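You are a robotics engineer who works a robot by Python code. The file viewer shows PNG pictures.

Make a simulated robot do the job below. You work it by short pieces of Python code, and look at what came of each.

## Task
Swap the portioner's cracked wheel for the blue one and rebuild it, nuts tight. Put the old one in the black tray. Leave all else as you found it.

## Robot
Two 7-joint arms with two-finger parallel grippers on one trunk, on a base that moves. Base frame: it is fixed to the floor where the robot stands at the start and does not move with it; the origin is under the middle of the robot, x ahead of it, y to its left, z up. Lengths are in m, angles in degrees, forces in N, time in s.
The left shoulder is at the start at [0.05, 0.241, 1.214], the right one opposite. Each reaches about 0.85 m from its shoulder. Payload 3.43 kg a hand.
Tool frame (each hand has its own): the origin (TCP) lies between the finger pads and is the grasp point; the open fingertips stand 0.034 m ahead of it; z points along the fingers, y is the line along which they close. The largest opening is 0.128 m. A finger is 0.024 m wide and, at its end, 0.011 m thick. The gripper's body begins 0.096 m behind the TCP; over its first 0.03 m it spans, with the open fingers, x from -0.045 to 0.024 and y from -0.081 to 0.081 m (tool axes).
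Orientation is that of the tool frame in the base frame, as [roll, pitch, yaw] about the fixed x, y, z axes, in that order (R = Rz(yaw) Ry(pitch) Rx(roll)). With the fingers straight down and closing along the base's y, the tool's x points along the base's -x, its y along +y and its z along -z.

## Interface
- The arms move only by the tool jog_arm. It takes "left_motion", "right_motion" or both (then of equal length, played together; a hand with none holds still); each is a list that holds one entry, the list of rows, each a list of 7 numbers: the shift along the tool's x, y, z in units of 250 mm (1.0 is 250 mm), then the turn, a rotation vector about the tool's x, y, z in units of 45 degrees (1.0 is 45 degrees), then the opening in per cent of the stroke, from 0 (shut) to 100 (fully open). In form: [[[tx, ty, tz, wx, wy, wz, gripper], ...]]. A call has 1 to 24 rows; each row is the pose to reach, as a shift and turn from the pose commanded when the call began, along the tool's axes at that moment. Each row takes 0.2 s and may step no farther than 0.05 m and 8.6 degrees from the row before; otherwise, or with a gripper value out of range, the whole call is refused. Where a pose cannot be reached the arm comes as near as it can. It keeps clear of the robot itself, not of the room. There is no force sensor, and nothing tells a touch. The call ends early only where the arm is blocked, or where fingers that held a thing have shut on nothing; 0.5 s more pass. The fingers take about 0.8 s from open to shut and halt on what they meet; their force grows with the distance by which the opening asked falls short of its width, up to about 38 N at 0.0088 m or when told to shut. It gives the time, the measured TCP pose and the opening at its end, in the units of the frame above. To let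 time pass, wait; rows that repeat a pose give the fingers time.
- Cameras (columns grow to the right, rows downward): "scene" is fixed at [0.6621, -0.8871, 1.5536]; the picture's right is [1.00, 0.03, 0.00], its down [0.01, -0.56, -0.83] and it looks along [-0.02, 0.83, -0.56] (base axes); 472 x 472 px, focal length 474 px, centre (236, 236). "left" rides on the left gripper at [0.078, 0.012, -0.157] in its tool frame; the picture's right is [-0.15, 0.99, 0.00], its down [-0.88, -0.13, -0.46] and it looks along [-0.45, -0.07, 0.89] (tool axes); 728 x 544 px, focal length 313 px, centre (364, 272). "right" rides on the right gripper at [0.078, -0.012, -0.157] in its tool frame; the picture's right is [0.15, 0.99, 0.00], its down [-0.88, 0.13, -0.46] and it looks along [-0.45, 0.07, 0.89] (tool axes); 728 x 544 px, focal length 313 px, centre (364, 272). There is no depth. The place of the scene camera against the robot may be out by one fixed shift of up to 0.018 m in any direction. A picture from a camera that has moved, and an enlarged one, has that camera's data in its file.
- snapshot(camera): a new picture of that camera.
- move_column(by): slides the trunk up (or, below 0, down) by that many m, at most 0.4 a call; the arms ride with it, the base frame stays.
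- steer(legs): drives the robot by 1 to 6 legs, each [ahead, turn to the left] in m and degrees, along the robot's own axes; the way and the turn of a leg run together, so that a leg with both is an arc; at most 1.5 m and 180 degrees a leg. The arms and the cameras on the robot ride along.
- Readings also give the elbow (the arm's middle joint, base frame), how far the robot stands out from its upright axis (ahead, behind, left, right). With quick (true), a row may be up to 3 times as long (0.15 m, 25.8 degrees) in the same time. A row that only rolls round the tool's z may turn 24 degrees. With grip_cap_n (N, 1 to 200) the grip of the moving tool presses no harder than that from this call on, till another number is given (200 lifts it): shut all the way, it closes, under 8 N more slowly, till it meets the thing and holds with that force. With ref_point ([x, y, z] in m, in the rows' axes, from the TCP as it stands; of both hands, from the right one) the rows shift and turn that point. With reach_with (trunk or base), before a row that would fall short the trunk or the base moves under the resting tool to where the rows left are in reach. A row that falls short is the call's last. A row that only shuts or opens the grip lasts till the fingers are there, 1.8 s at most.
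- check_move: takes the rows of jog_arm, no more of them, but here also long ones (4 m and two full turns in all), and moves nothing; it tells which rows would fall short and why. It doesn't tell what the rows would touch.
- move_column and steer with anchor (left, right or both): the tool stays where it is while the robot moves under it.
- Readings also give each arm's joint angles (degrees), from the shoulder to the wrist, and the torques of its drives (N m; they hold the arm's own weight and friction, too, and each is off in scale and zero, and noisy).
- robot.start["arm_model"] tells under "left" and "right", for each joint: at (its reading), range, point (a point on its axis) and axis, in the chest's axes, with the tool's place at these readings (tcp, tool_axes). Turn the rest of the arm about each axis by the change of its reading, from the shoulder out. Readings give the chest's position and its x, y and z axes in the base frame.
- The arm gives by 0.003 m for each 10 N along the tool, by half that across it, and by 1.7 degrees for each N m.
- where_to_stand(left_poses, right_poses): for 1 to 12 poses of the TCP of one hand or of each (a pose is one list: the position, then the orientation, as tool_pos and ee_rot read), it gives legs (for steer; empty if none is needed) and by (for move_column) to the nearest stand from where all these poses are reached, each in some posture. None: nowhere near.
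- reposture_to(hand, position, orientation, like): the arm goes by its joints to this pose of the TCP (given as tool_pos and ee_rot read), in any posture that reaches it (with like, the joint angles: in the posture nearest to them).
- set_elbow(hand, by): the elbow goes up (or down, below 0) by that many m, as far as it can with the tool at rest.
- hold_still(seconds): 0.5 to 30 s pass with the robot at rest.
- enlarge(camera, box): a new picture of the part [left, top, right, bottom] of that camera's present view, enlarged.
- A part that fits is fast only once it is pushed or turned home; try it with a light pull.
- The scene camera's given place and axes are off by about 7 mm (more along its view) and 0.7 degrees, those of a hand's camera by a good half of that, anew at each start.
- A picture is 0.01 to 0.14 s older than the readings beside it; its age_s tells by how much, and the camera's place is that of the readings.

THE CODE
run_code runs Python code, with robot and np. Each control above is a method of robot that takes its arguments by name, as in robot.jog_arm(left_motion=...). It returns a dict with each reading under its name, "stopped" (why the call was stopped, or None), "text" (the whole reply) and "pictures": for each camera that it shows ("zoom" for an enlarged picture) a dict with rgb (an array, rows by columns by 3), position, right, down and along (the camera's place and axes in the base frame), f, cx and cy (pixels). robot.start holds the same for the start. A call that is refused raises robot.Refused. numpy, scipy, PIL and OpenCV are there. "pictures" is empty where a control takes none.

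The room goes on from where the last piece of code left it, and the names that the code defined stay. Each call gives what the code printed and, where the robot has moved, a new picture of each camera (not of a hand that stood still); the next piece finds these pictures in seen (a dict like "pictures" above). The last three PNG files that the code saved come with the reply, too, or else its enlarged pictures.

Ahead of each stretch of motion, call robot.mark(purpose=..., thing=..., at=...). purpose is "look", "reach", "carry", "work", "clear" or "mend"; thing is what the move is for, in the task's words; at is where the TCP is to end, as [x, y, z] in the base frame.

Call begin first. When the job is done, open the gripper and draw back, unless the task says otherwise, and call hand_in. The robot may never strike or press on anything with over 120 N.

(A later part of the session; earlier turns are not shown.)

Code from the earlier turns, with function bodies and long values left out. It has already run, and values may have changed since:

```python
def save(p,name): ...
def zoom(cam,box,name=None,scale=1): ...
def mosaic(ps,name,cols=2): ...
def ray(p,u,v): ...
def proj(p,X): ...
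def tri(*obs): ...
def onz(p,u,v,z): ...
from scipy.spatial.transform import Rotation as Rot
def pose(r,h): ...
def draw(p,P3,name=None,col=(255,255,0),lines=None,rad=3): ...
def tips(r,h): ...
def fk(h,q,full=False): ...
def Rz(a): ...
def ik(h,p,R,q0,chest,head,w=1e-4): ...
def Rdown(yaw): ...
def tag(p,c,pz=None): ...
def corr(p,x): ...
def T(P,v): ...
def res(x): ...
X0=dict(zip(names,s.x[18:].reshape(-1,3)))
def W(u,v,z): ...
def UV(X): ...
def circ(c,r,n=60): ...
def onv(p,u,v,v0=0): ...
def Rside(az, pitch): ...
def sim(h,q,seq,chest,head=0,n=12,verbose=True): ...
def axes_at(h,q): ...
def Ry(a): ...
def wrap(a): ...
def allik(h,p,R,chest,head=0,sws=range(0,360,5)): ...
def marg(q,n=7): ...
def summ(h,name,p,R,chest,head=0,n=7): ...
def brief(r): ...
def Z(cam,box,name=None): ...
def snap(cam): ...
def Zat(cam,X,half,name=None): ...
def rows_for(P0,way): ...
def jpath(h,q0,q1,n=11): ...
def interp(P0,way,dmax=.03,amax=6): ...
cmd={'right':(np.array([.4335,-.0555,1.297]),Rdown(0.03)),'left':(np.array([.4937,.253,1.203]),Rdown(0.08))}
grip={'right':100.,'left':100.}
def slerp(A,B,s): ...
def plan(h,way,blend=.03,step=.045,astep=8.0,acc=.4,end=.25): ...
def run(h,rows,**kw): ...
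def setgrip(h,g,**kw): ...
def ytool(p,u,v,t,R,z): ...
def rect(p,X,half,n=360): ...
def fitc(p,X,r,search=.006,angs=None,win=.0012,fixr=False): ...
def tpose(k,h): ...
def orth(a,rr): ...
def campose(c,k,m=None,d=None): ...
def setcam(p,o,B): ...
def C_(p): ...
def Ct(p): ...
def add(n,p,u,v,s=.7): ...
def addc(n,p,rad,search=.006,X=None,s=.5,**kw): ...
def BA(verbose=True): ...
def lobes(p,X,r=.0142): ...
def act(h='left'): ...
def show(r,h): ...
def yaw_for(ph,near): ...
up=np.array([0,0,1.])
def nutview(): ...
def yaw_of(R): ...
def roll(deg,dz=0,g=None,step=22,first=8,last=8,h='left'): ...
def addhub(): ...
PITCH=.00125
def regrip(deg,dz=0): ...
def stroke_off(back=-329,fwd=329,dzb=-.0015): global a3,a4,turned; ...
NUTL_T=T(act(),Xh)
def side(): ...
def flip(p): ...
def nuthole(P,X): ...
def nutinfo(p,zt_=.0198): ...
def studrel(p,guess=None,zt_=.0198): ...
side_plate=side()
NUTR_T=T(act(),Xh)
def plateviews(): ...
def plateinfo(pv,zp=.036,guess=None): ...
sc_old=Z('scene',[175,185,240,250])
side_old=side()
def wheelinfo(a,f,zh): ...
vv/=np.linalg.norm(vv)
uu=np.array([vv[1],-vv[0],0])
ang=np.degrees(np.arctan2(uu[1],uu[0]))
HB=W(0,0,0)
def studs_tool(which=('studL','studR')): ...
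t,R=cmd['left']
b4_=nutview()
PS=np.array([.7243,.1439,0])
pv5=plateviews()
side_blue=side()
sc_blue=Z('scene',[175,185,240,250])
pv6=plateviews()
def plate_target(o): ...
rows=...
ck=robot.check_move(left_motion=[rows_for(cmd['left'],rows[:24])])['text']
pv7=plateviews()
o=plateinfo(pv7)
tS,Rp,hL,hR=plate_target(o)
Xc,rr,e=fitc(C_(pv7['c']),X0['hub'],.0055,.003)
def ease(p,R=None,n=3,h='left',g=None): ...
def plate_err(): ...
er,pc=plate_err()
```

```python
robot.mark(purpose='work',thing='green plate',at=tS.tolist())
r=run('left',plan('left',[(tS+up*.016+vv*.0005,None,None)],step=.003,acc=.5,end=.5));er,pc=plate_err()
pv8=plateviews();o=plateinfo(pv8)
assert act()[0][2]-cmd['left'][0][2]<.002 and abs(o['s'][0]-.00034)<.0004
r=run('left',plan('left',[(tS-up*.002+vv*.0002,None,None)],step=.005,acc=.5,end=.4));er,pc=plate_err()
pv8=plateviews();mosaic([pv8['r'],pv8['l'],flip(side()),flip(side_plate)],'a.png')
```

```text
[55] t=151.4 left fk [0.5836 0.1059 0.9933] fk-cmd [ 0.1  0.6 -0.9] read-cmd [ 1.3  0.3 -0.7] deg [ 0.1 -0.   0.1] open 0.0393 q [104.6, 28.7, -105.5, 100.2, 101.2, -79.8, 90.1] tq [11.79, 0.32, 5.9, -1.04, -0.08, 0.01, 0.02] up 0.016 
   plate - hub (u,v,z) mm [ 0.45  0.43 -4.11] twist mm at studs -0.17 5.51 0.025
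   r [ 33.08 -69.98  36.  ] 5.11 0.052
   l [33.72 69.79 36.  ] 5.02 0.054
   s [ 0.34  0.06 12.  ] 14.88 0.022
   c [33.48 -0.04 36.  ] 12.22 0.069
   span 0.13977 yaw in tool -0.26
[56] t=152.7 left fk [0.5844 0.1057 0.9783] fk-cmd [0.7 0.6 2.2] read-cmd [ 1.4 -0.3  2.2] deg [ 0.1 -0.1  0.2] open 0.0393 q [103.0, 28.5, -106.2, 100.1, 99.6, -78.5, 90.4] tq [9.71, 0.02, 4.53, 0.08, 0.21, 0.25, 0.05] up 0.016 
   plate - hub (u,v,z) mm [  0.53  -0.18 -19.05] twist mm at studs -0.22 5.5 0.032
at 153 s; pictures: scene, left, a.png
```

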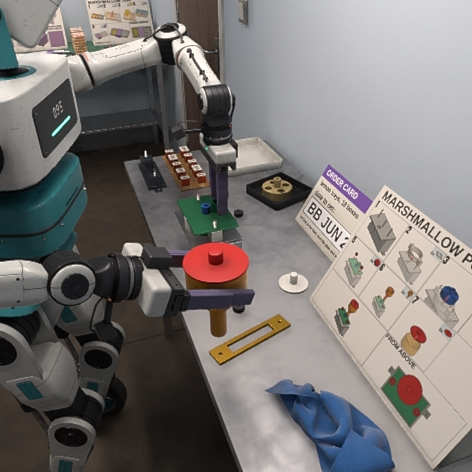

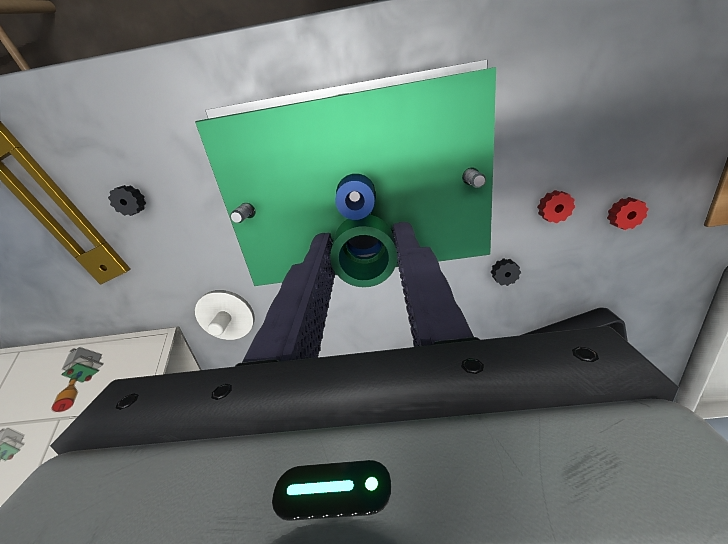

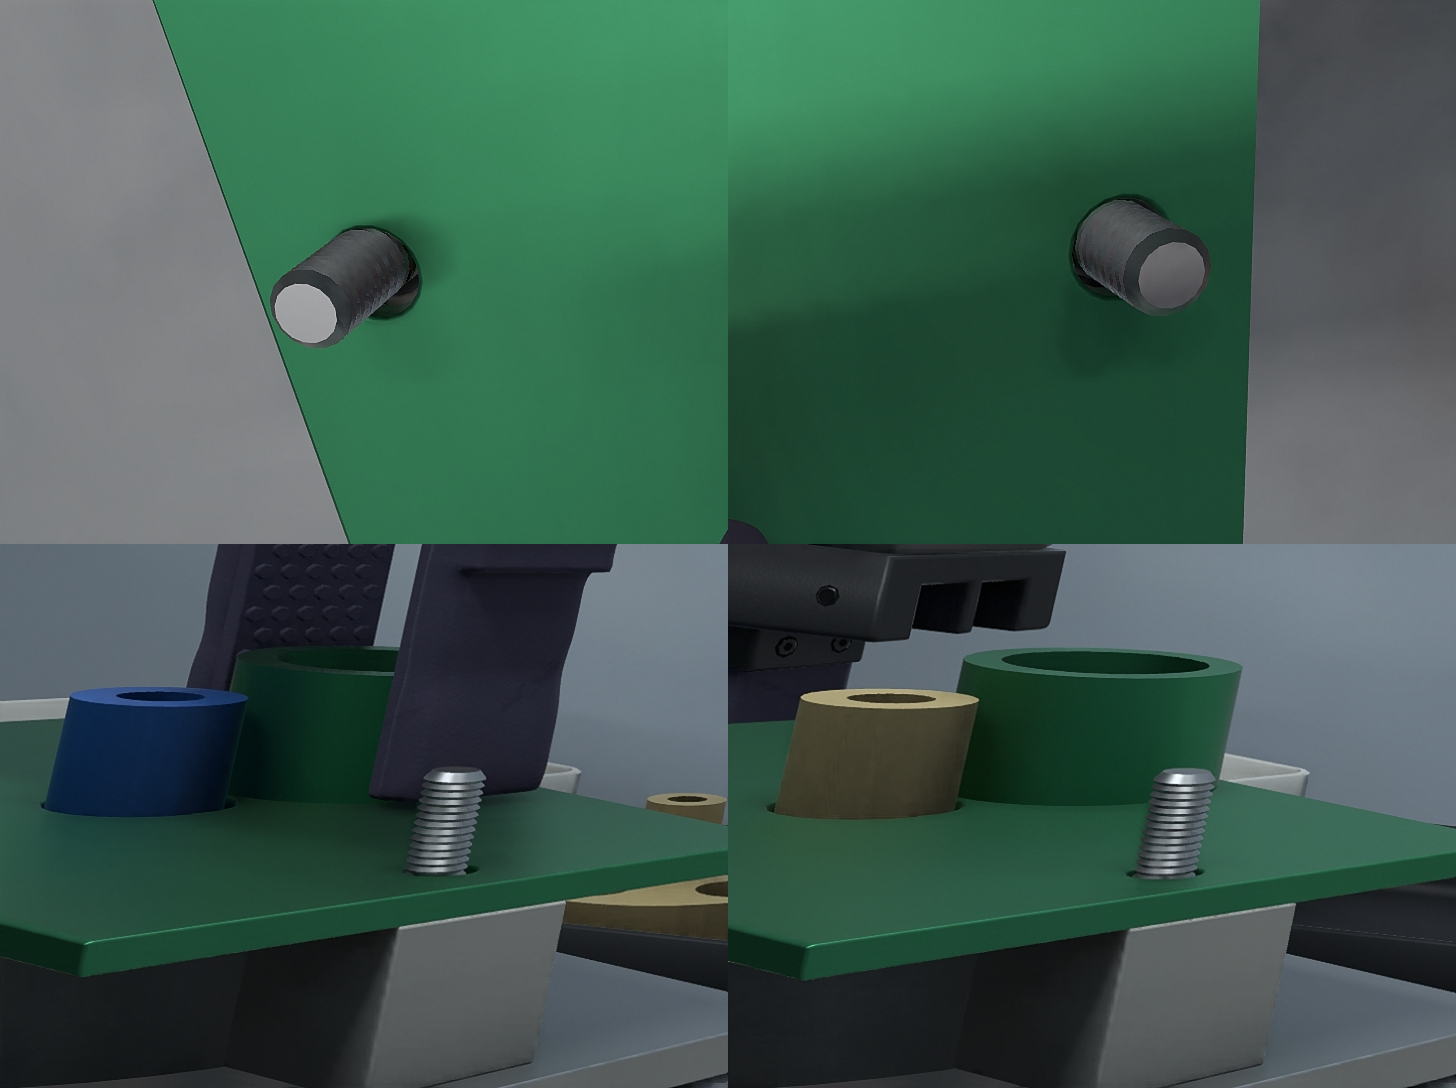

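```python
def nut_on_table(X):
    p=Zat('left',X,61);Xh,rh,e=nuthole(C_(p),np.r_[X[:2],.8372]);ph,q=lobes(C_(p),Xh);print('  nut at',Xh,round(rh*1e3,2),round(e,3),'lobe',round(ph,1),round(q,2));return np.r_[Xh[:2],0],ph
robot.mark(purpose='clear',thing='green plate',at=(tS+up*.05).tolist())
t,R=cmd['left'];run('left',[(t+up*.003-uu*.0003,R,0.),(t+up*.003-uu*.0003,R,46.)])
TRn,phr=nut_on_table(NUTR_T);TLn,phl=nut_on_table(NUTL_T);print(NUTR_T,NUTL_T)
TRn=(TRn+np.r_[NUTR_T[:2],0])/2
y=yaw_for(phr,50);print(y)
SKn=np.r_[tS[:2],0]
rows=plan('left',[(SKn+up*1.03,None,46),(TRn+up*1.015,Rdown(y),36),(TRn+up*.8585,None,36)],blend=[.02,.05],end=.1)
ck=robot.check_move(left_motion=[rows_for(cmd['left'],rows[:24])])['text'];print(len(rows),ck);assert ck.startswith('every')
robot.mark(purpose='reach',thing='right red nut',at=(TRn+up*.8585).tolist())
r=run('left',rows)
a=nutview();nutinfo(a);side_plate2=side();mosaic([a,Z('scene',[175,180,240,245]),flip(side_plate2),flip(side_plate)],'a.png')
```

```text
[57] t=153.4 left fk [0.5832 0.1055 0.9783] fk-cmd [-0.2  0.6 -0.8] read-cmd [ 0.6 -0.7 -0.3] deg [ 0.2 -0.1  0.2] open 0.0586 q [103.9, 28.3, -107.3, 100.4, 100.2, -77.7, 90.6] tq [11.2, -0.26, 5.36, -0.7, 0.04, -0.16, -0.03] up 0.016 
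  nut at [0.5472 0.2901 0.8372] 4.3 0.015 lobe -10.5 0.4
  nut at [0.5376 0.3621 0.8372] 4.31 0.011 lobe 9.1 0.38
[0.5486 0.2901 0.8363] [0.5382 0.3611 0.837 ]
64.50051830444104
13 every row is in reach
[58] t=156.4 left fk [0.547  0.2896 0.8593] fk-cmd [-0.9 -0.5  0.8] read-cmd [-0.8 -0.3  0.5] deg [-0.1 -0.  -0.3] open 0.0463 q [96.5, 57.2, -120.8, 109.6, 84.6, -64.9, 116.8] tq [9.19, 0.01, 4.8, 0.65, -0.03, 0.09, -0.03] up 0.016 
  nut hole in tool mm [ 0.68 -0.27 19.8 ] r 4.29 e 0.011 lobe 14.8 0.42
at 156 s; pictures: scene, left, a.png
```

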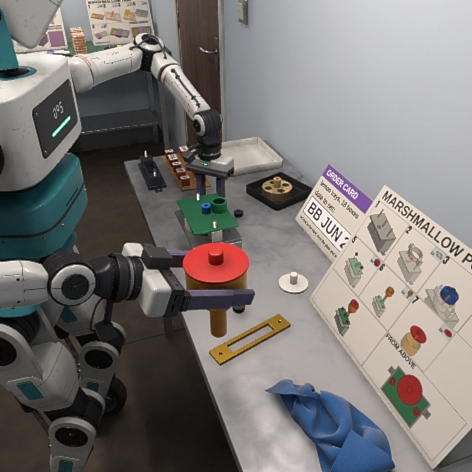

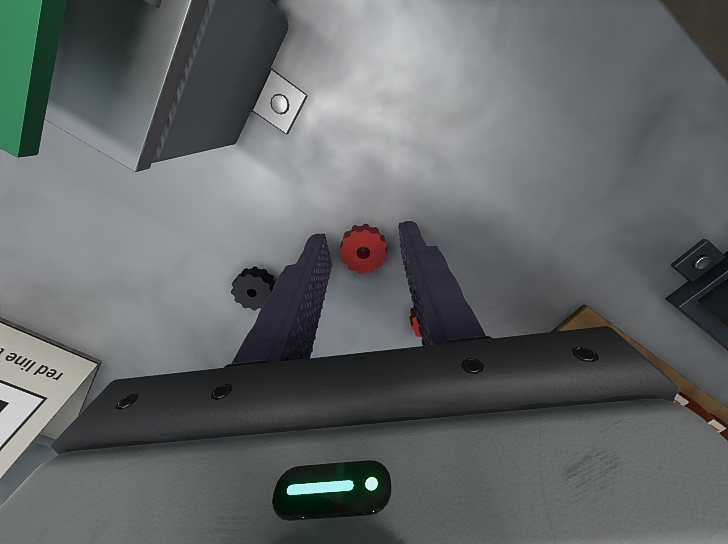

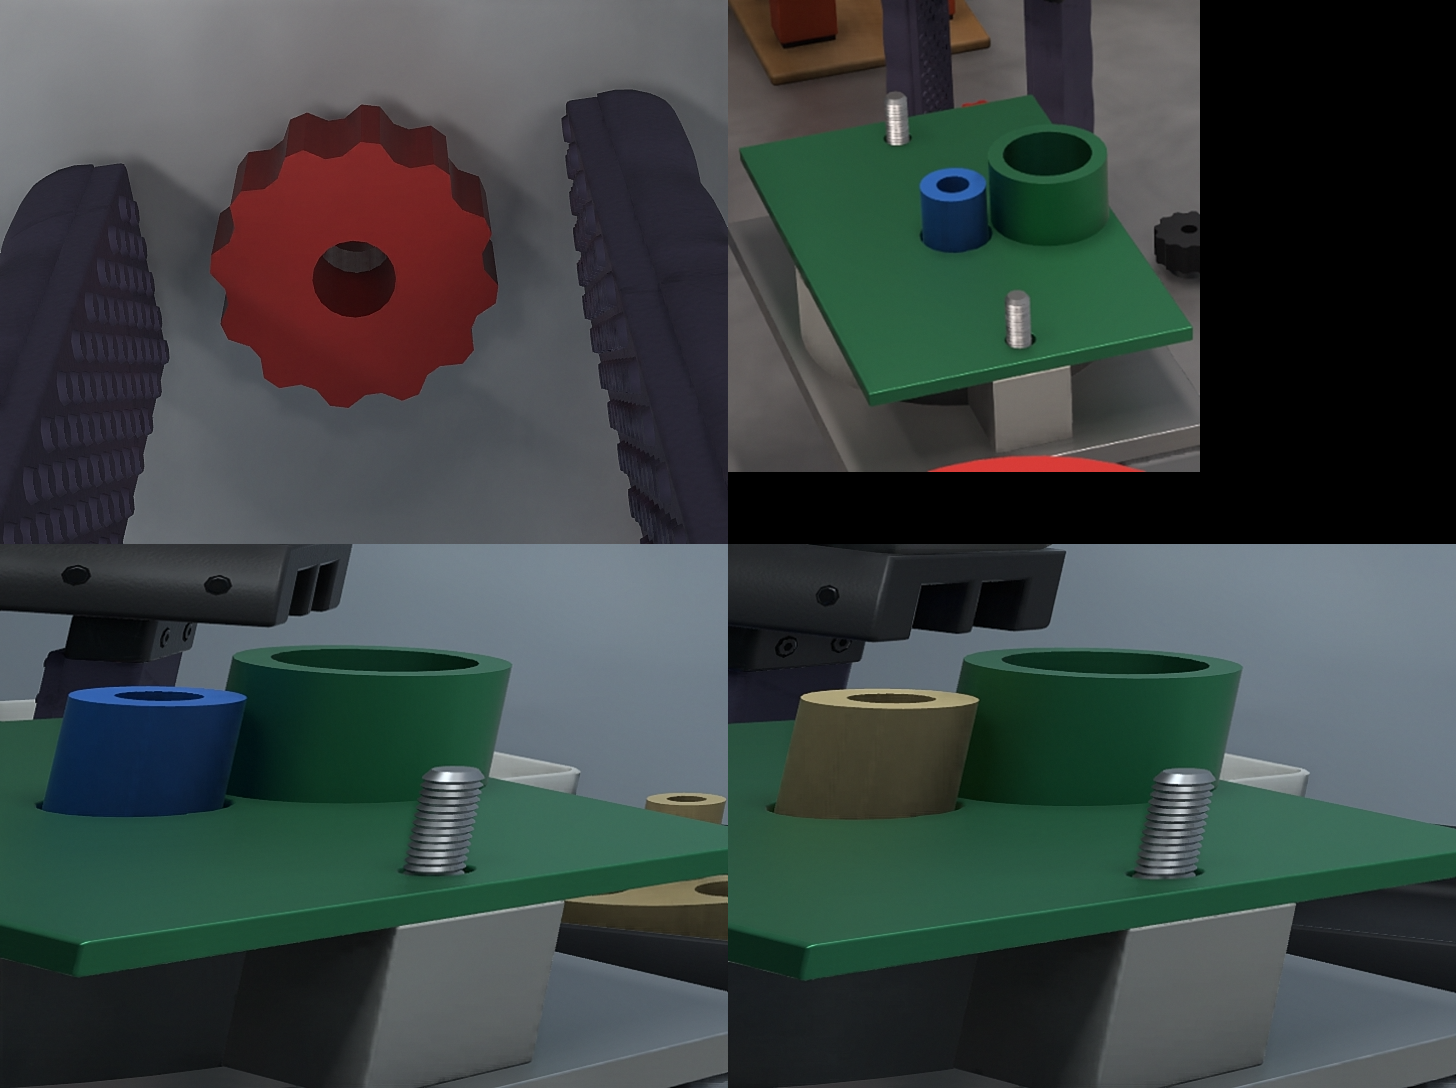

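```python
NL=np.r_[X0['studL'][:2],0];NR=np.r_[X0['studR'][:2],0];camT=campose('left',None)[0]
def atz(X,z):return camT+(X-camT)*(z-camT[2])/(X[2]-camT[2])
setgrip('left',0);zn=act()[0][2]-.8372;a=nutview();Xn=atz(nutinfo(a),zn);print('nut top in tool',Xn)
Rn=Rdown(88);off=Rn@np.r_[Xn[:2],0]
rows=plan('left',[(TRn+up*1.035,None,None),(NR-off+up*1.033,Rn,None),(NR-off+up*(.9825+zn),None,None)],blend=[.05,.015],end=.07,acc=.35,step=.04)
ck=robot.check_move(left_motion=[rows_for(cmd['left'],rows[:24])])['text'];print(len(rows),ck);assert ck.startswith('every')
robot.mark(purpose='carry',thing='right red nut',at=(NR+up*(.965+zn)).tolist())
r=run('left',rows)
def nut_err(N):
    a=nutview();Xn=atz(nutinfo(a),zn);Xw=T(act(),Xn);Xb=T(act(),Xn+[0,0,.018])
    s=Z('scene',[175,170,240,235]);Xs,rs,es=fitc(C_(s),Xw,.0043,.003,win=.0009)
    X3,res_=tri((C_(s),*proj(C_(s),Xs)),(C_(a),*proj(C_(a),Xw)))
    print('   nut top - stud (x,y) mm: fk',((Xw-N)[:2]*1e3).round(2),'bottom',((Xb-N)[:2]*1e3).round(2),'z',Xw[2].round(4),'| scene',((Xs-N)[:2]*1e3).round(2),round(rs*1e3,2),round(es,3),'| both',((X3-N)[:2]*1e3).round(2),X3[2].round(4),res_.round(4))
    return a,s,Xw
a,s,Xw=nut_err(NR)
pf=Zat('left',X0['footR'],61);sd=Z('right',[608,160,728,250])
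mosaic([a,s,draw(C_(pf),[X0['footR']]),flip(draw(C_(sd),[X0['studR'],NR+up*Xw[2],NR+up*(Xw[2]-.018)]))],'a.png')
```

```text
[59] t=157.5 left fk [0.5465 0.2898 0.86  ] fk-cmd [-1.4 -0.3  1.5] read-cmd [-1.   1.1  1.1] deg [-0.1  0.  -0.2] open 0.0281 q [96.6, 57.3, -120.8, 109.7, 84.7, -65.0, 116.8] tq [9.24, -0.8, 4.84, 0.35, 0.05, -0.03, 0.0] up 0.016 
  nut hole in tool mm [ 1.02  0.14 19.8 ] r 4.27 e 0.016 lobe 14.6 0.39
nut top in tool [-0.0002 -0.0001  0.0228]
14 every row is in reach
[60] t=160.6 left fk [0.5771 0.0282 1.0058] fk-cmd [-1.3  1.   0.6] read-cmd [-0.5  0.8  0.8] deg [ 0.1 -0.  -0.2] open 0.0281 q [108.5, 15.0, -107.7, 93.3, 107.5, -76.9, 161.2] tq [11.66, 1.56, 5.12, -0.88, -0.03, 0.03, 0.0] up 0.016 
  nut hole in tool mm [ 1.    0.14 19.8 ] r 4.27 e 0.015 lobe 14.7 0.39
   nut top - stud (x,y) mm: fk [-1.25  1.09] bottom [-1.23  1.11] z 0.9831 | scene [-1.27  2.75] 4.25 0.027 | both [-1.22  0.6 ] 0.9843 [0.0001 0.0001]
at 161 s; pictures: scene, left, a.png
```

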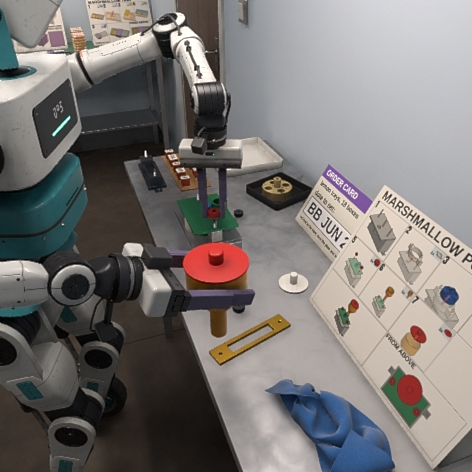

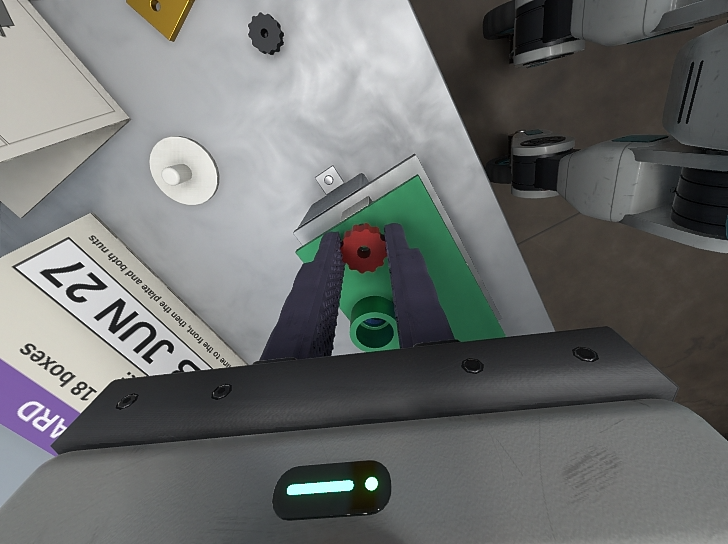

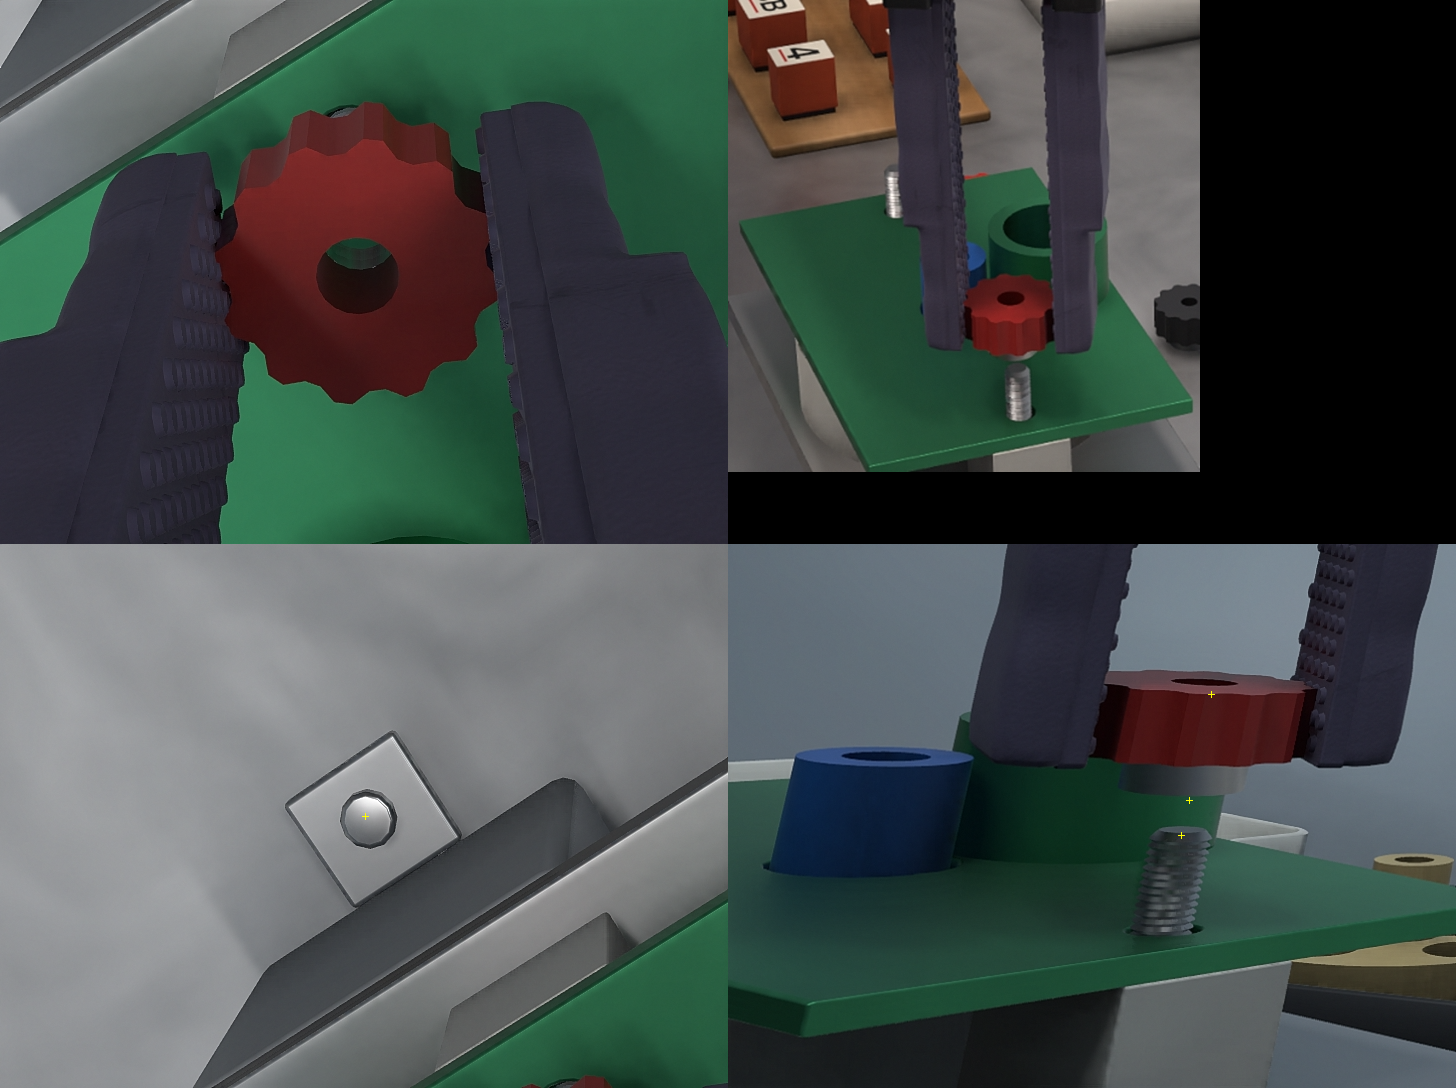

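```python
zn=.0216;Xn=atz(a['hole'][0],zn);off=Rn@np.r_[Xn[:2],0];print(Xn)
r=run('left',ease(NR-off+[.0003,0,0]+up*(.9795+zn)))
a,s,Xw=nut_err(NR);sd=Z('right',[608,160,728,250])
mosaic([a,flip(draw(C_(sd),[X0['studR'],NR+up*Xw[2],NR+up*(Xw[2]-.018)]))],'a.png')
```

```text
[0.0002 0.     0.0216]
[61] t=161.5 left fk [0.578  0.0283 1.0009] fk-cmd [-0.8  0.7 -0.2] read-cmd [0.2 0.5 0.1] deg [ 0.1 -0.1 -0.1] open 0.0281 q [108.0, 14.9, -108.0, 93.2, 107.0, -76.5, 161.3] tq [11.28, 0.64, 5.07, -1.14, -0.04, 0.09, -0.01] up 0.016 
  nut hole in tool mm [ 0.98  0.15 19.8 ] r 4.27 e 0.016 lobe 14.6 0.39
   nut top - stud (x,y) mm: fk [-0.49  0.76] bottom [-0.47  0.8 ] z 0.9793 | scene [-0.4   0.45] 4.23 0.043 | both [-0.45  0.88] 0.979 [0. 0.]
at 162 s; pictures: scene, left, a.png
```

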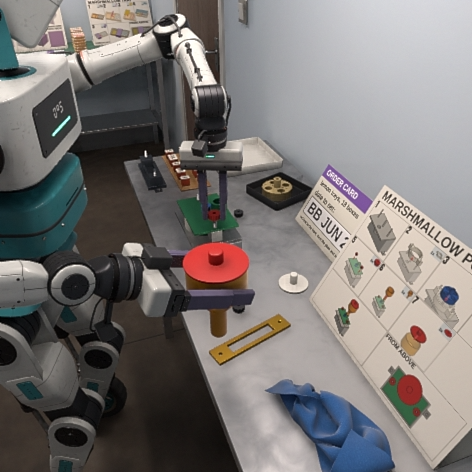

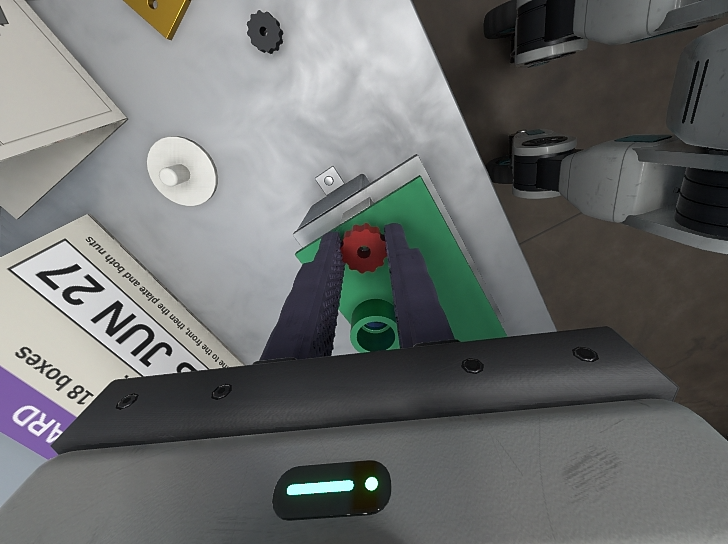

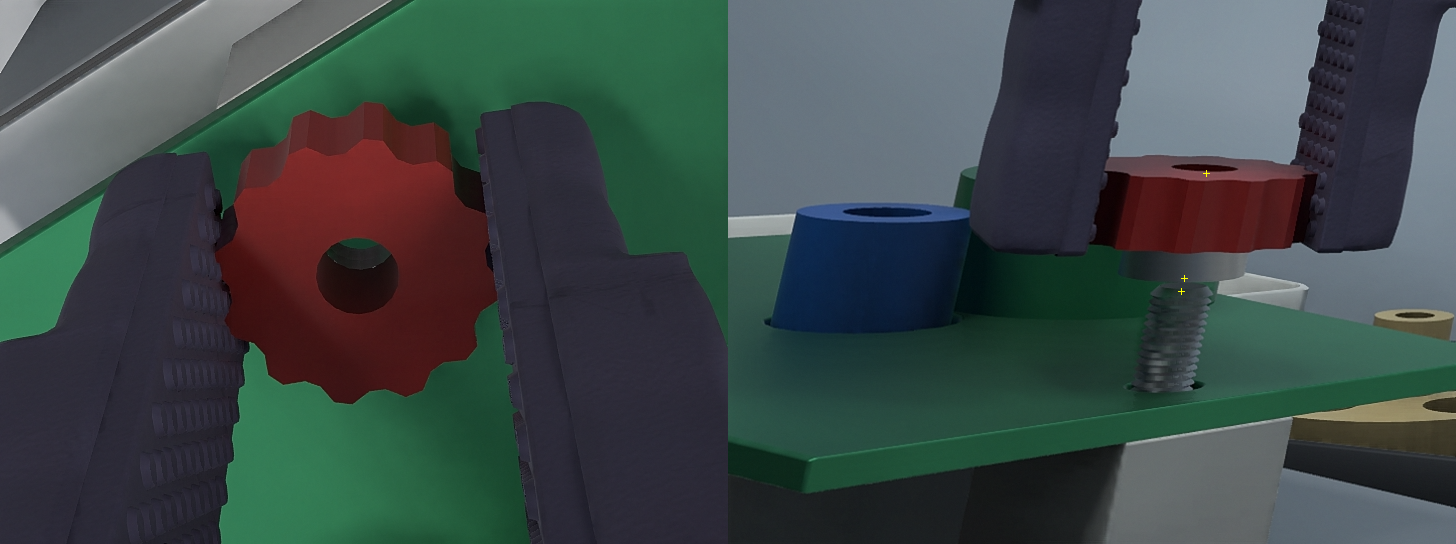

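```python
robot.mark(purpose='work',thing='right red nut',at=(NR+up*(.9602+zn)).tolist())
r=run('left',plan('left',[(NR-off+[.0003,-.0005,0]+up*(.977+zn),None,None),(NR+up*(.964+zn),None,None)],blend=.001,step=.003,acc=.5,end=.5))
a,s,Xw=nut_err(NR);studrel(a);sd=Z('right',[608,160,728,250])
mosaic([a,flip(sd)],'a.png')
```

```text
[62] t=163.1 left fk [0.5791 0.0276 0.9869] fk-cmd [0.6 0.2 1.3] read-cmd [ 0.8 -0.1  2.3] deg [-0.1 -0.1 -0.1] open 0.0281 q [106.5, 14.7, -108.7, 93.1, 105.6, -75.2, 161.6] tq [10.17, 0.05, 4.16, -0.86, -0.01, 0.14, 0.01] up 0.016 
  nut hole in tool mm [ 1.05  0.15 19.8 ] r 4.27 e 0.018 lobe 14.4 0.39
   nut top - stud (x,y) mm: fk [ 0.59 -0.11] bottom [ 0.63 -0.13] z 0.9653 | scene [-0.06 -0.22] 4.2 0.032 | both [ 0.26 -0.24] 0.9654 [0.0003 0.0003]
  stud below nut top mm (if concentric) 6.23
at 163 s; pictures: scene, left, a.png
```

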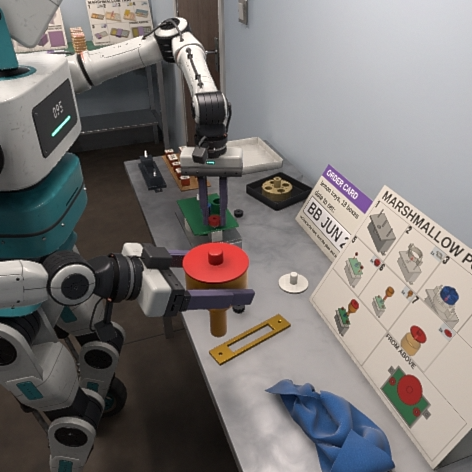

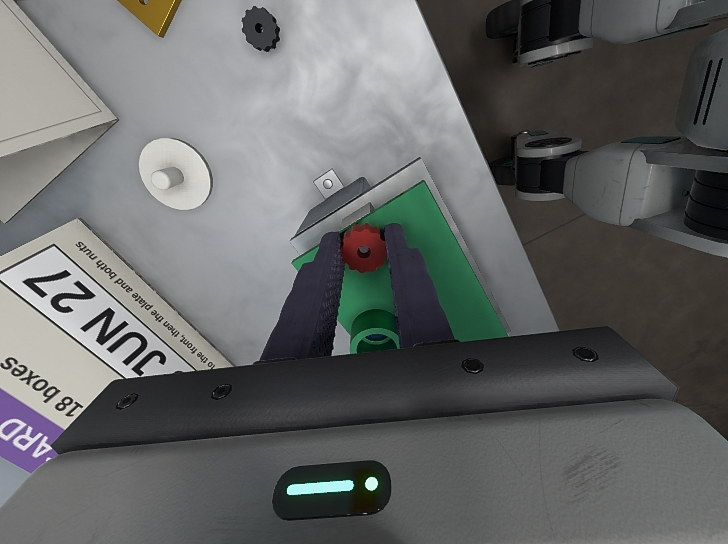

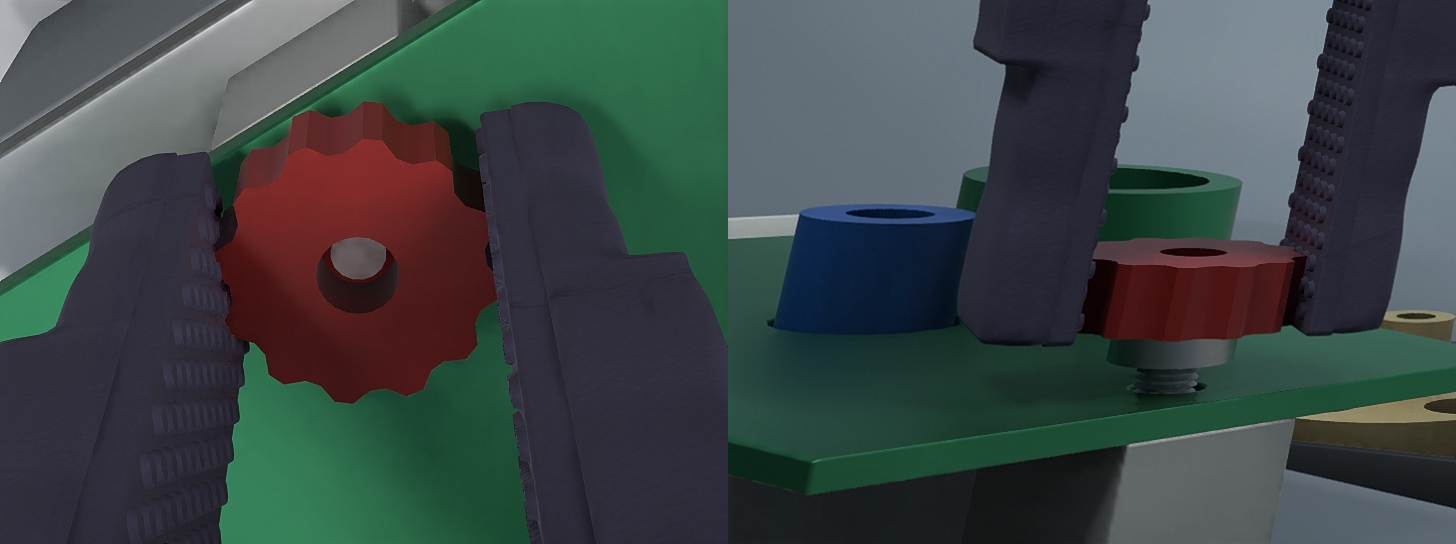

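```python
d0=studrel(a)
run('left',roll(-328,-PITCH*328/360,first=5));turned=328
a1=nutview();nutinfo(a1);d1=studrel(a1);print('advance',(d0-d1)*1e3)
if d0-d1>.0006:
    dzb=.0008
    while d1>.0025:
        run('left',regrip(330,dzb));dzb=0;p0=nutview();nutinfo(p0);d0=studrel(p0)
        run('left',roll(-330,-PITCH*330/360));turned+=330;a1=nutview();nutinfo(a1);d1=studrel(a1);print('turned',turned,'advance',(d0-d1)*1e3)
        if d0-d1<.0008:break
mosaic([a1,flip(Z('right',[608,160,728,250]))],'a.png')
```

```text
stud below nut top mm (if concentric) 6.23
[63] t=167.1 left fk [0.5784 0.0276 0.9845] fk-cmd [-0.1  0.2  0. ] read-cmd [-0.4  0.4  0.4] deg [ 0.2 -0.1  0.1] open 0.0281 q [94.7, 16.8, -94.5, 93.1, 94.2, -86.8, -164.0] tq [10.05, 0.11, 4.51, -0.1, 0.02, 0.27, -0.05] up 0.016 
  nut hole in tool mm [ 1.03  0.16 19.8 ] r 4.27 e 0.016 lobe 14.1 0.37
  stud below nut top mm (if concentric) 4.9
advance 1.329251667058255
[64] t=172.1 left fk [0.5793 0.0287 0.9859] fk-cmd [0.8 1.3 0.7] read-cmd [1.2 0.2 0.3] deg [-0.1  0.1 -0. ] open 0.0286 q [106.4, 14.8, -108.8, 93.0, 105.7, -75.2, 163.4] tq [11.58, 0.87, 5.18, -0.83, 0.03, 0.04, -0.01] up 0.016 
  nut hole in tool mm [ 1.34  0.15 19.8 ] r 4.28 e 0.018 lobe 14.3 0.4
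  stud below nut top mm (if concentric) 5.04
[65] t=175.9 left fk [0.5783 0.0278 0.9844] fk-cmd [-0.2  0.4  0.3] read-cmd [0.6 1.3 0.3] deg [-0.1  0.2 -0.1] open 0.0286 q [94.1, 17.0, -93.8, 93.0, 94.0, -87.2, -164.4] tq [11.8, 1.16, 5.64, -0.38, -0.57, 0.31, -0.03] up 0.016 
  nut hole in tool mm [ 1.32  0.16 19.8 ] r 4.27 e 0.022 lobe 14.2 0.38
  stud below nut top mm (if concentric) 3.72
turned 658 advance 1.316985217543754
[66] t=181.3 left fk [0.5788 0.0275 0.9824] fk-cmd [ 0.3  0.1 -1.7] read-cmd [ 0.  -0.5 -1.8] deg [ 0.2 -0.1  0.2] open 0.0272 q [105.3, 14.7, -108.0, 93.0, 104.4, -75.8, 164.3] tq [11.61, 0.76, 5.16, -0.84, -0.08, 0.05, -0.03] up 0.016 
  nut hole in tool mm [ 0.1   0.05 19.8 ] r 4.3 e 0.014 lobe -14.9 0.33
  stud below nut top mm (if concentric) 3.9
[67] t=185.1 left fk [0.5786 0.0272 0.9817] fk-cmd [ 0.1 -0.2 -1.2] read-cmd [ 0.4 -0.8 -1.3] deg [ 0.1 -0.1 -0.2] open 0.027 q [94.3, 16.8, -94.5, 93.1, 93.8, -86.6, -164.2] tq [11.73, 1.1, 5.86, -0.25, -0.25, -0.01, -0.03] up 0.016 
  nut hole in tool mm [ 0.01  0.04 19.8 ] r 4.29 e 0.033 lobe -14.2 0.34
  stud below nut top mm (if concentric) 2.73
turned 988 advance 1.1669795881832086
[68] t=190.1 left fk [0.5789 0.0282 0.9816] fk-cmd [ 0.4  0.8 -1.3] read-cmd [ 0.4 -0.2 -1.2] deg [ 0.1 -0.   0. ] open 0.0283 q [105.1, 14.9, -107.9, 93.1, 104.2, -75.8, 164.1] tq [11.18, 0.65, 5.36, -0.44, 0.44, -0.05, -0.02] up 0.016 
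  nut hole in tool mm [ 1.03  0.08 19.8 ] r 4.29 e 0.024 lobe -14.4 0.38
  stud below nut top mm (if concentric) 2.77
[69] t=193.9 left fk [0.5789 0.0277 0.9805] fk-cmd [ 0.4  0.3 -1.3] read-cmd [ 0.5  0.9 -0.5] deg [ 0.2  0.1 -0.4] open 0.0283 q [93.7, 16.8, -94.0, 92.8, 93.5, -87.1, -164.7] tq [12.02, 1.32, 6.02, -0.88, -0.61, 0.21, -0.04] up 0.016 
  nut hole in tool mm [ 1.02  0.1  19.8 ] r 4.3 e 0.014 lobe -14.9 0.36
  stud below nut top mm (if concentric) 1.49
turned 1318 advance 1.2786022102944636
at 194 s; pictures: scene, left, a.png
```

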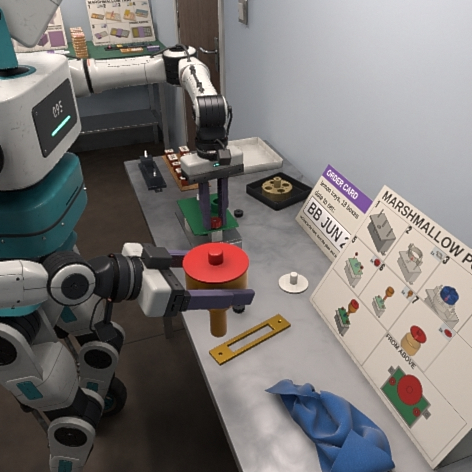

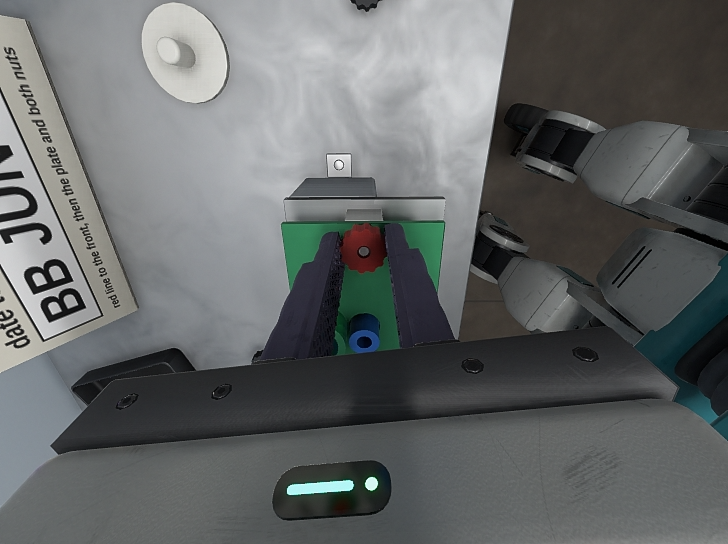

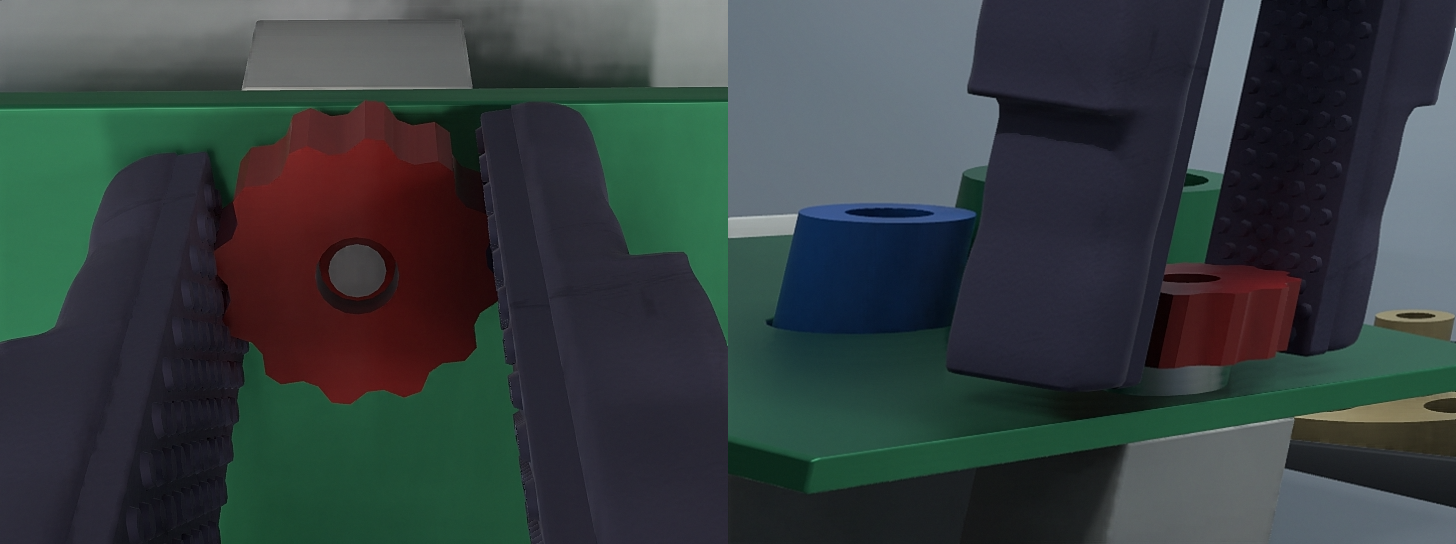

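```python
def tight_step(deg,step=6):
    global turned
    r=run('left',roll(-deg,-PITCH*deg/360,step=step,first=min(step,8),last=min(step,4)));turned+=deg
    p=nutview();nutinfo(p);studrel(p);lag=np.degrees(Rot.from_matrix(act()[1]@cmd['left'][1].T).as_rotvec())[2]
    print('   turned',turned,'wrist torque',r['left_joint torques'][6],'lag',round(lag,1),'lobe',round(p['ph'],1));return p,r['left_joint torques'][6]
run('left',regrip(330,-.0005));p0=nutview();nutinfo(p0);studrel(p0)
p,tq=tight_step(125,20)
while abs(tq)<.2 and abs((p['ph']-p0['ph']+15)%30-15)<2 and turned<1520:p,tq=tight_step(12)
mosaic([p,flip(Z('right',[608,160,728,250]))],'a.png')
```

```text
[70] t=198.7 left fk [0.5787 0.0273 0.9816] fk-cmd [ 0.2 -0.1  0.2] read-cmd [ 0.8  0.4 -0.5] deg [ 0.  -0.1 -0.1] open 0.0288 q [105.1, 14.8, -107.9, 93.1, 104.2, -75.7, 164.0] tq [11.65, 0.77, 5.29, -1.05, -0.05, 0.0, -0.06] up 0.016 
  nut hole in tool mm [ 0.13  0.04 19.8 ] r 4.31 e 0.013 lobe -14.7 0.38
  stud below nut top mm (if concentric) 1.47
[71] t=201.0 left fk [0.5789 0.028  0.9793] fk-cmd [ 0.4  0.6 -1.6] read-cmd [ 0.3  0.3 -1. ] deg [-0.   0.  -0.1] open 0.0288 q [98.8, 16.4, -100.5, 93.1, 98.1, -81.6, 40.2] tq [12.03, 2.07, 5.5, -0.52, -0.22, -1.17, -0.09] up 0.016 
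  nut hole in tool mm [ 0.14  0.03 19.8 ] r 4.31 e 0.016 lobe -14.8 0.45
  stud below nut top mm (if concentric) 0.9
   turned 1443 wrist torque -0.09 lag -0.1 lobe -14.8
[72] t=202.5 left fk [0.5782 0.0275 0.9789] fk-cmd [-0.3  0.1 -2. ] read-cmd [ 0.3  0.2 -0.9] deg [0.  0.1 0.1] open 0.0288 q [98.1, 16.4, -99.7, 93.1, 97.5, -82.3, 28.6] tq [13.78, 1.44, 6.86, -0.35, -0.11, -0.17, -0.04] up 0.016 
  nut hole in tool mm [ 0.14  0.03 19.8 ] r 4.31 e 0.02 lobe -14.7 0.47
  stud below nut top mm (if concentric) 0.9
   turned 1455 wrist torque -0.04 lag 0.1 lobe -14.7
[73] t=203.8 left fk [0.5783 0.0276 0.98  ] fk-cmd [-0.1  0.2 -0.8] read-cmd [ 0.3  0.2 -0.9] deg [0.1 0.1 0.4] open 0.0288 q [98.5, 16.3, -100.0, 93.0, 97.9, -82.2, 16.8] tq [13.97, 0.67, 6.99, -0.66, -0.28, -0.01, -0.23] up 0.016 
  nut hole in tool mm [ 0.15  0.03 19.8 ] r 4.31 e 0.016 lobe -14.7 0.47
  stud below nut top mm (if concentric) 0.9
   turned 1467 wrist torque -0.23 lag 0.4 lobe -14.7
at 204 s; pictures: scene, left, a.png
```

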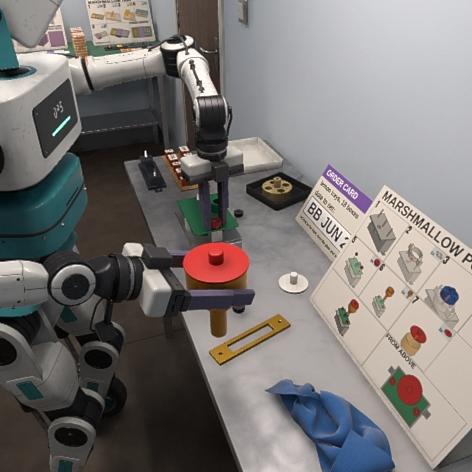

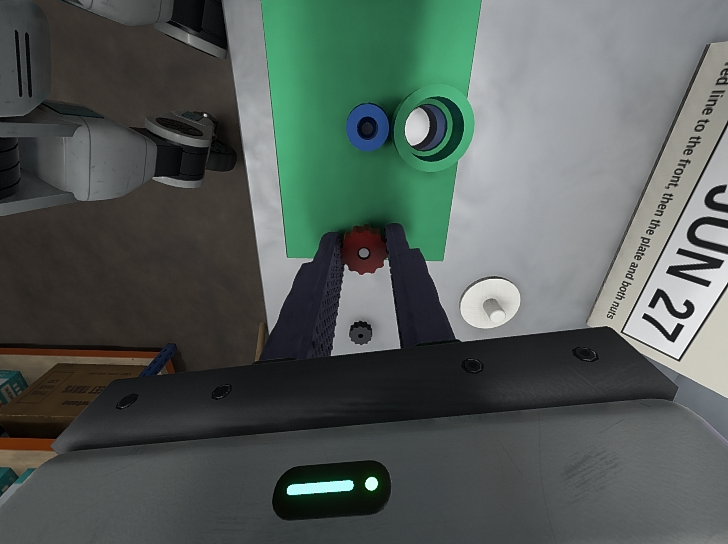

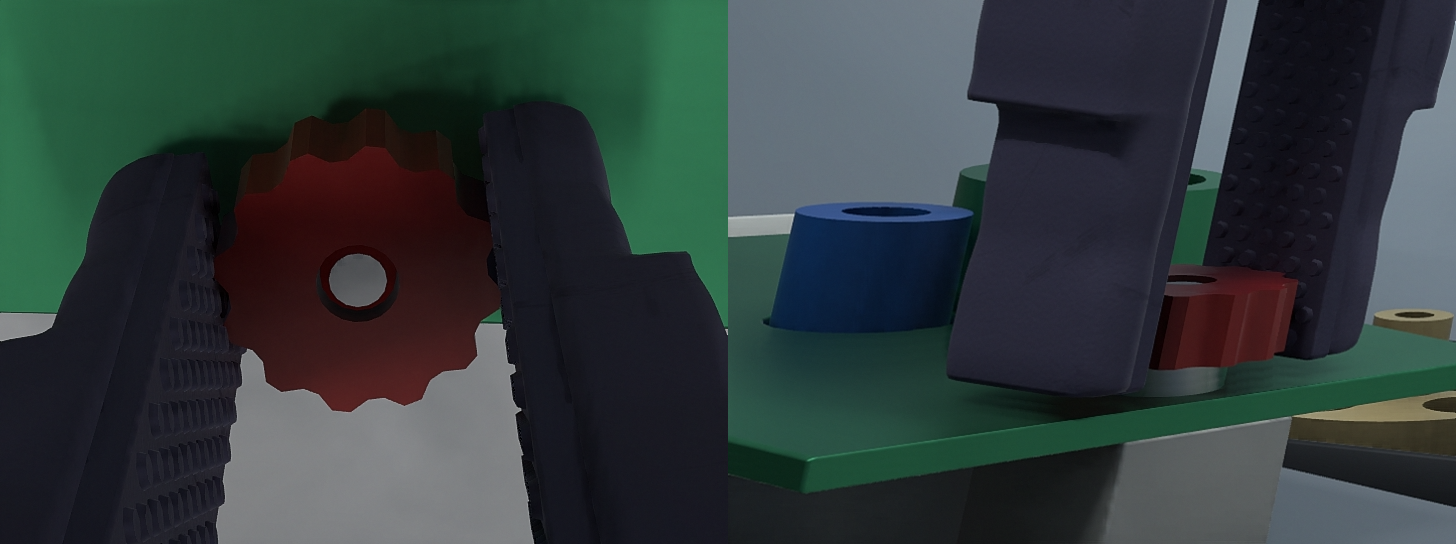

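```python
for i in range(5):
    p,tq=tight_step(10)
    if abs(tq)>.75 or abs((p['ph']-p0['ph']+15)%30-15)>3:break
mosaic([p,flip(Z('right',[608,160,728,250]))],'a.png')
```

```text
[74] t=204.6 left fk [0.5788 0.0273 0.9804] fk-cmd [ 0.3 -0.1 -0.4] read-cmd [ 0.5 -0.1 -0.7] deg [0.1 0.1 0.7] open 0.0287 q [97.9, 16.3, -99.2, 92.8, 97.4, -82.9, 7.0] tq [13.75, 0.59, 7.23, -0.92, -0.47, -0.27, -0.32] up 0.016 
  nut hole in tool mm [ 0.58  0.04 19.8 ] r 4.31 e 0.016 lobe 11.1 0.47
  stud below nut top mm (if concentric) 1.02
   turned 1477 wrist torque -0.32 lag 0.7 lobe 11.1
at 205 s; pictures: scene, left, a.png
```

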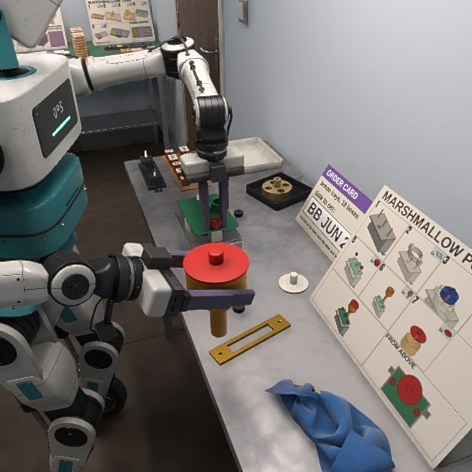

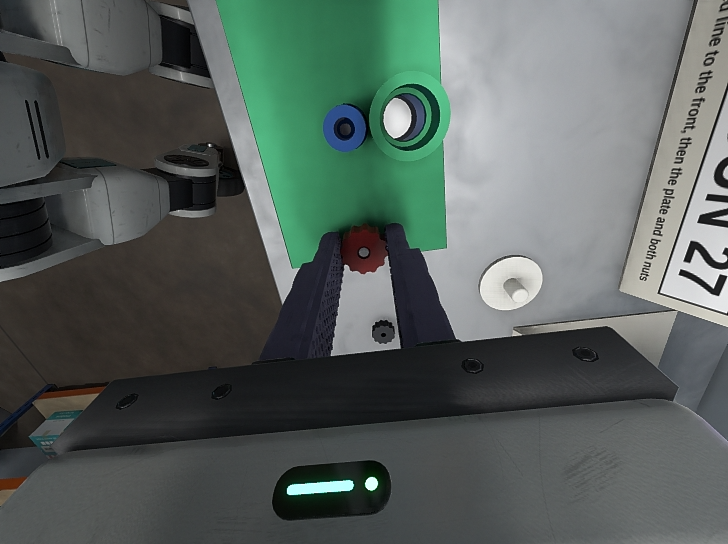

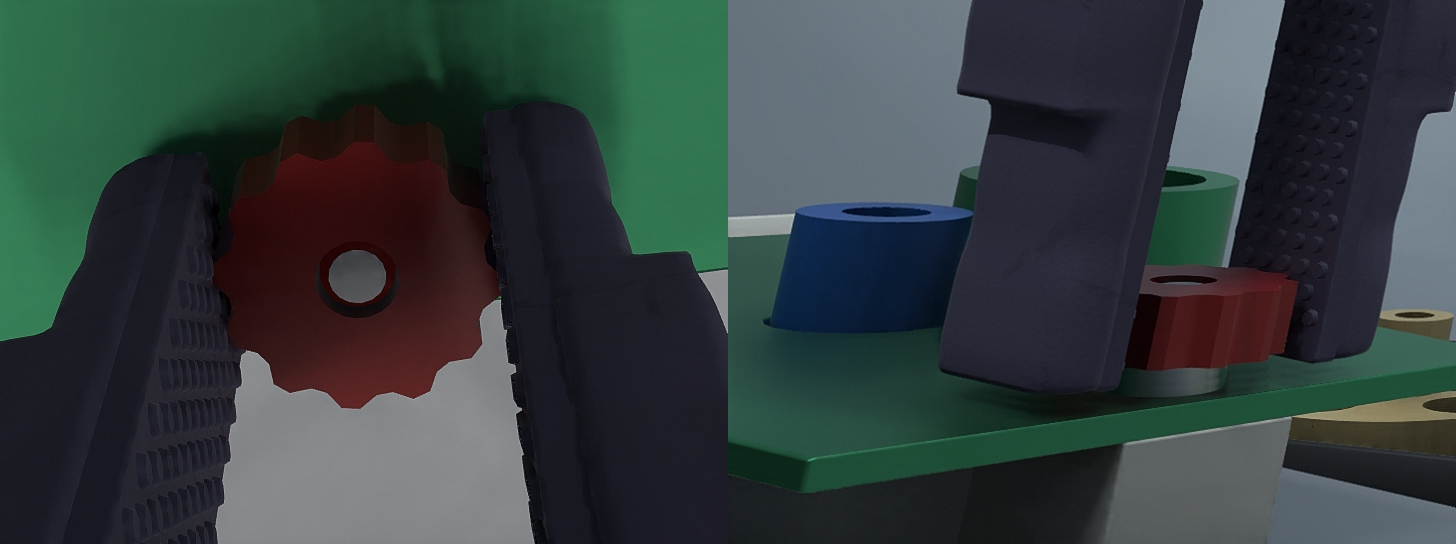

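```python
pb_=p;p,tq=tight_step(12);print('slip',(pb_['ph']-p['ph']+15)%30-15)
mosaic([pb_,p],'a.png')
```

```text
[75] t=205.5 left fk [0.5783 0.0276 0.9813] fk-cmd [-0.2  0.2  0.5] read-cmd [ 0.7 -0.7  0.3] deg [-0.   0.2  0.3] open 0.0282 q [97.3, 16.6, -98.3, 93.0, 96.9, -83.5, -5.3] tq [12.96, 1.23, 6.7, -0.12, 0.01, -0.67, -0.12] up 0.016 
  nut hole in tool mm [ 0.51  0.12 19.8 ] r 4.29 e 0.017 lobe -0.9 0.46
  stud below nut top mm (if concentric) 0.91
   turned 1489 wrist torque -0.12 lag 0.3 lobe -0.9
slip 11.992042858520712
at 205 s; pictures: scene, left, a.png
```

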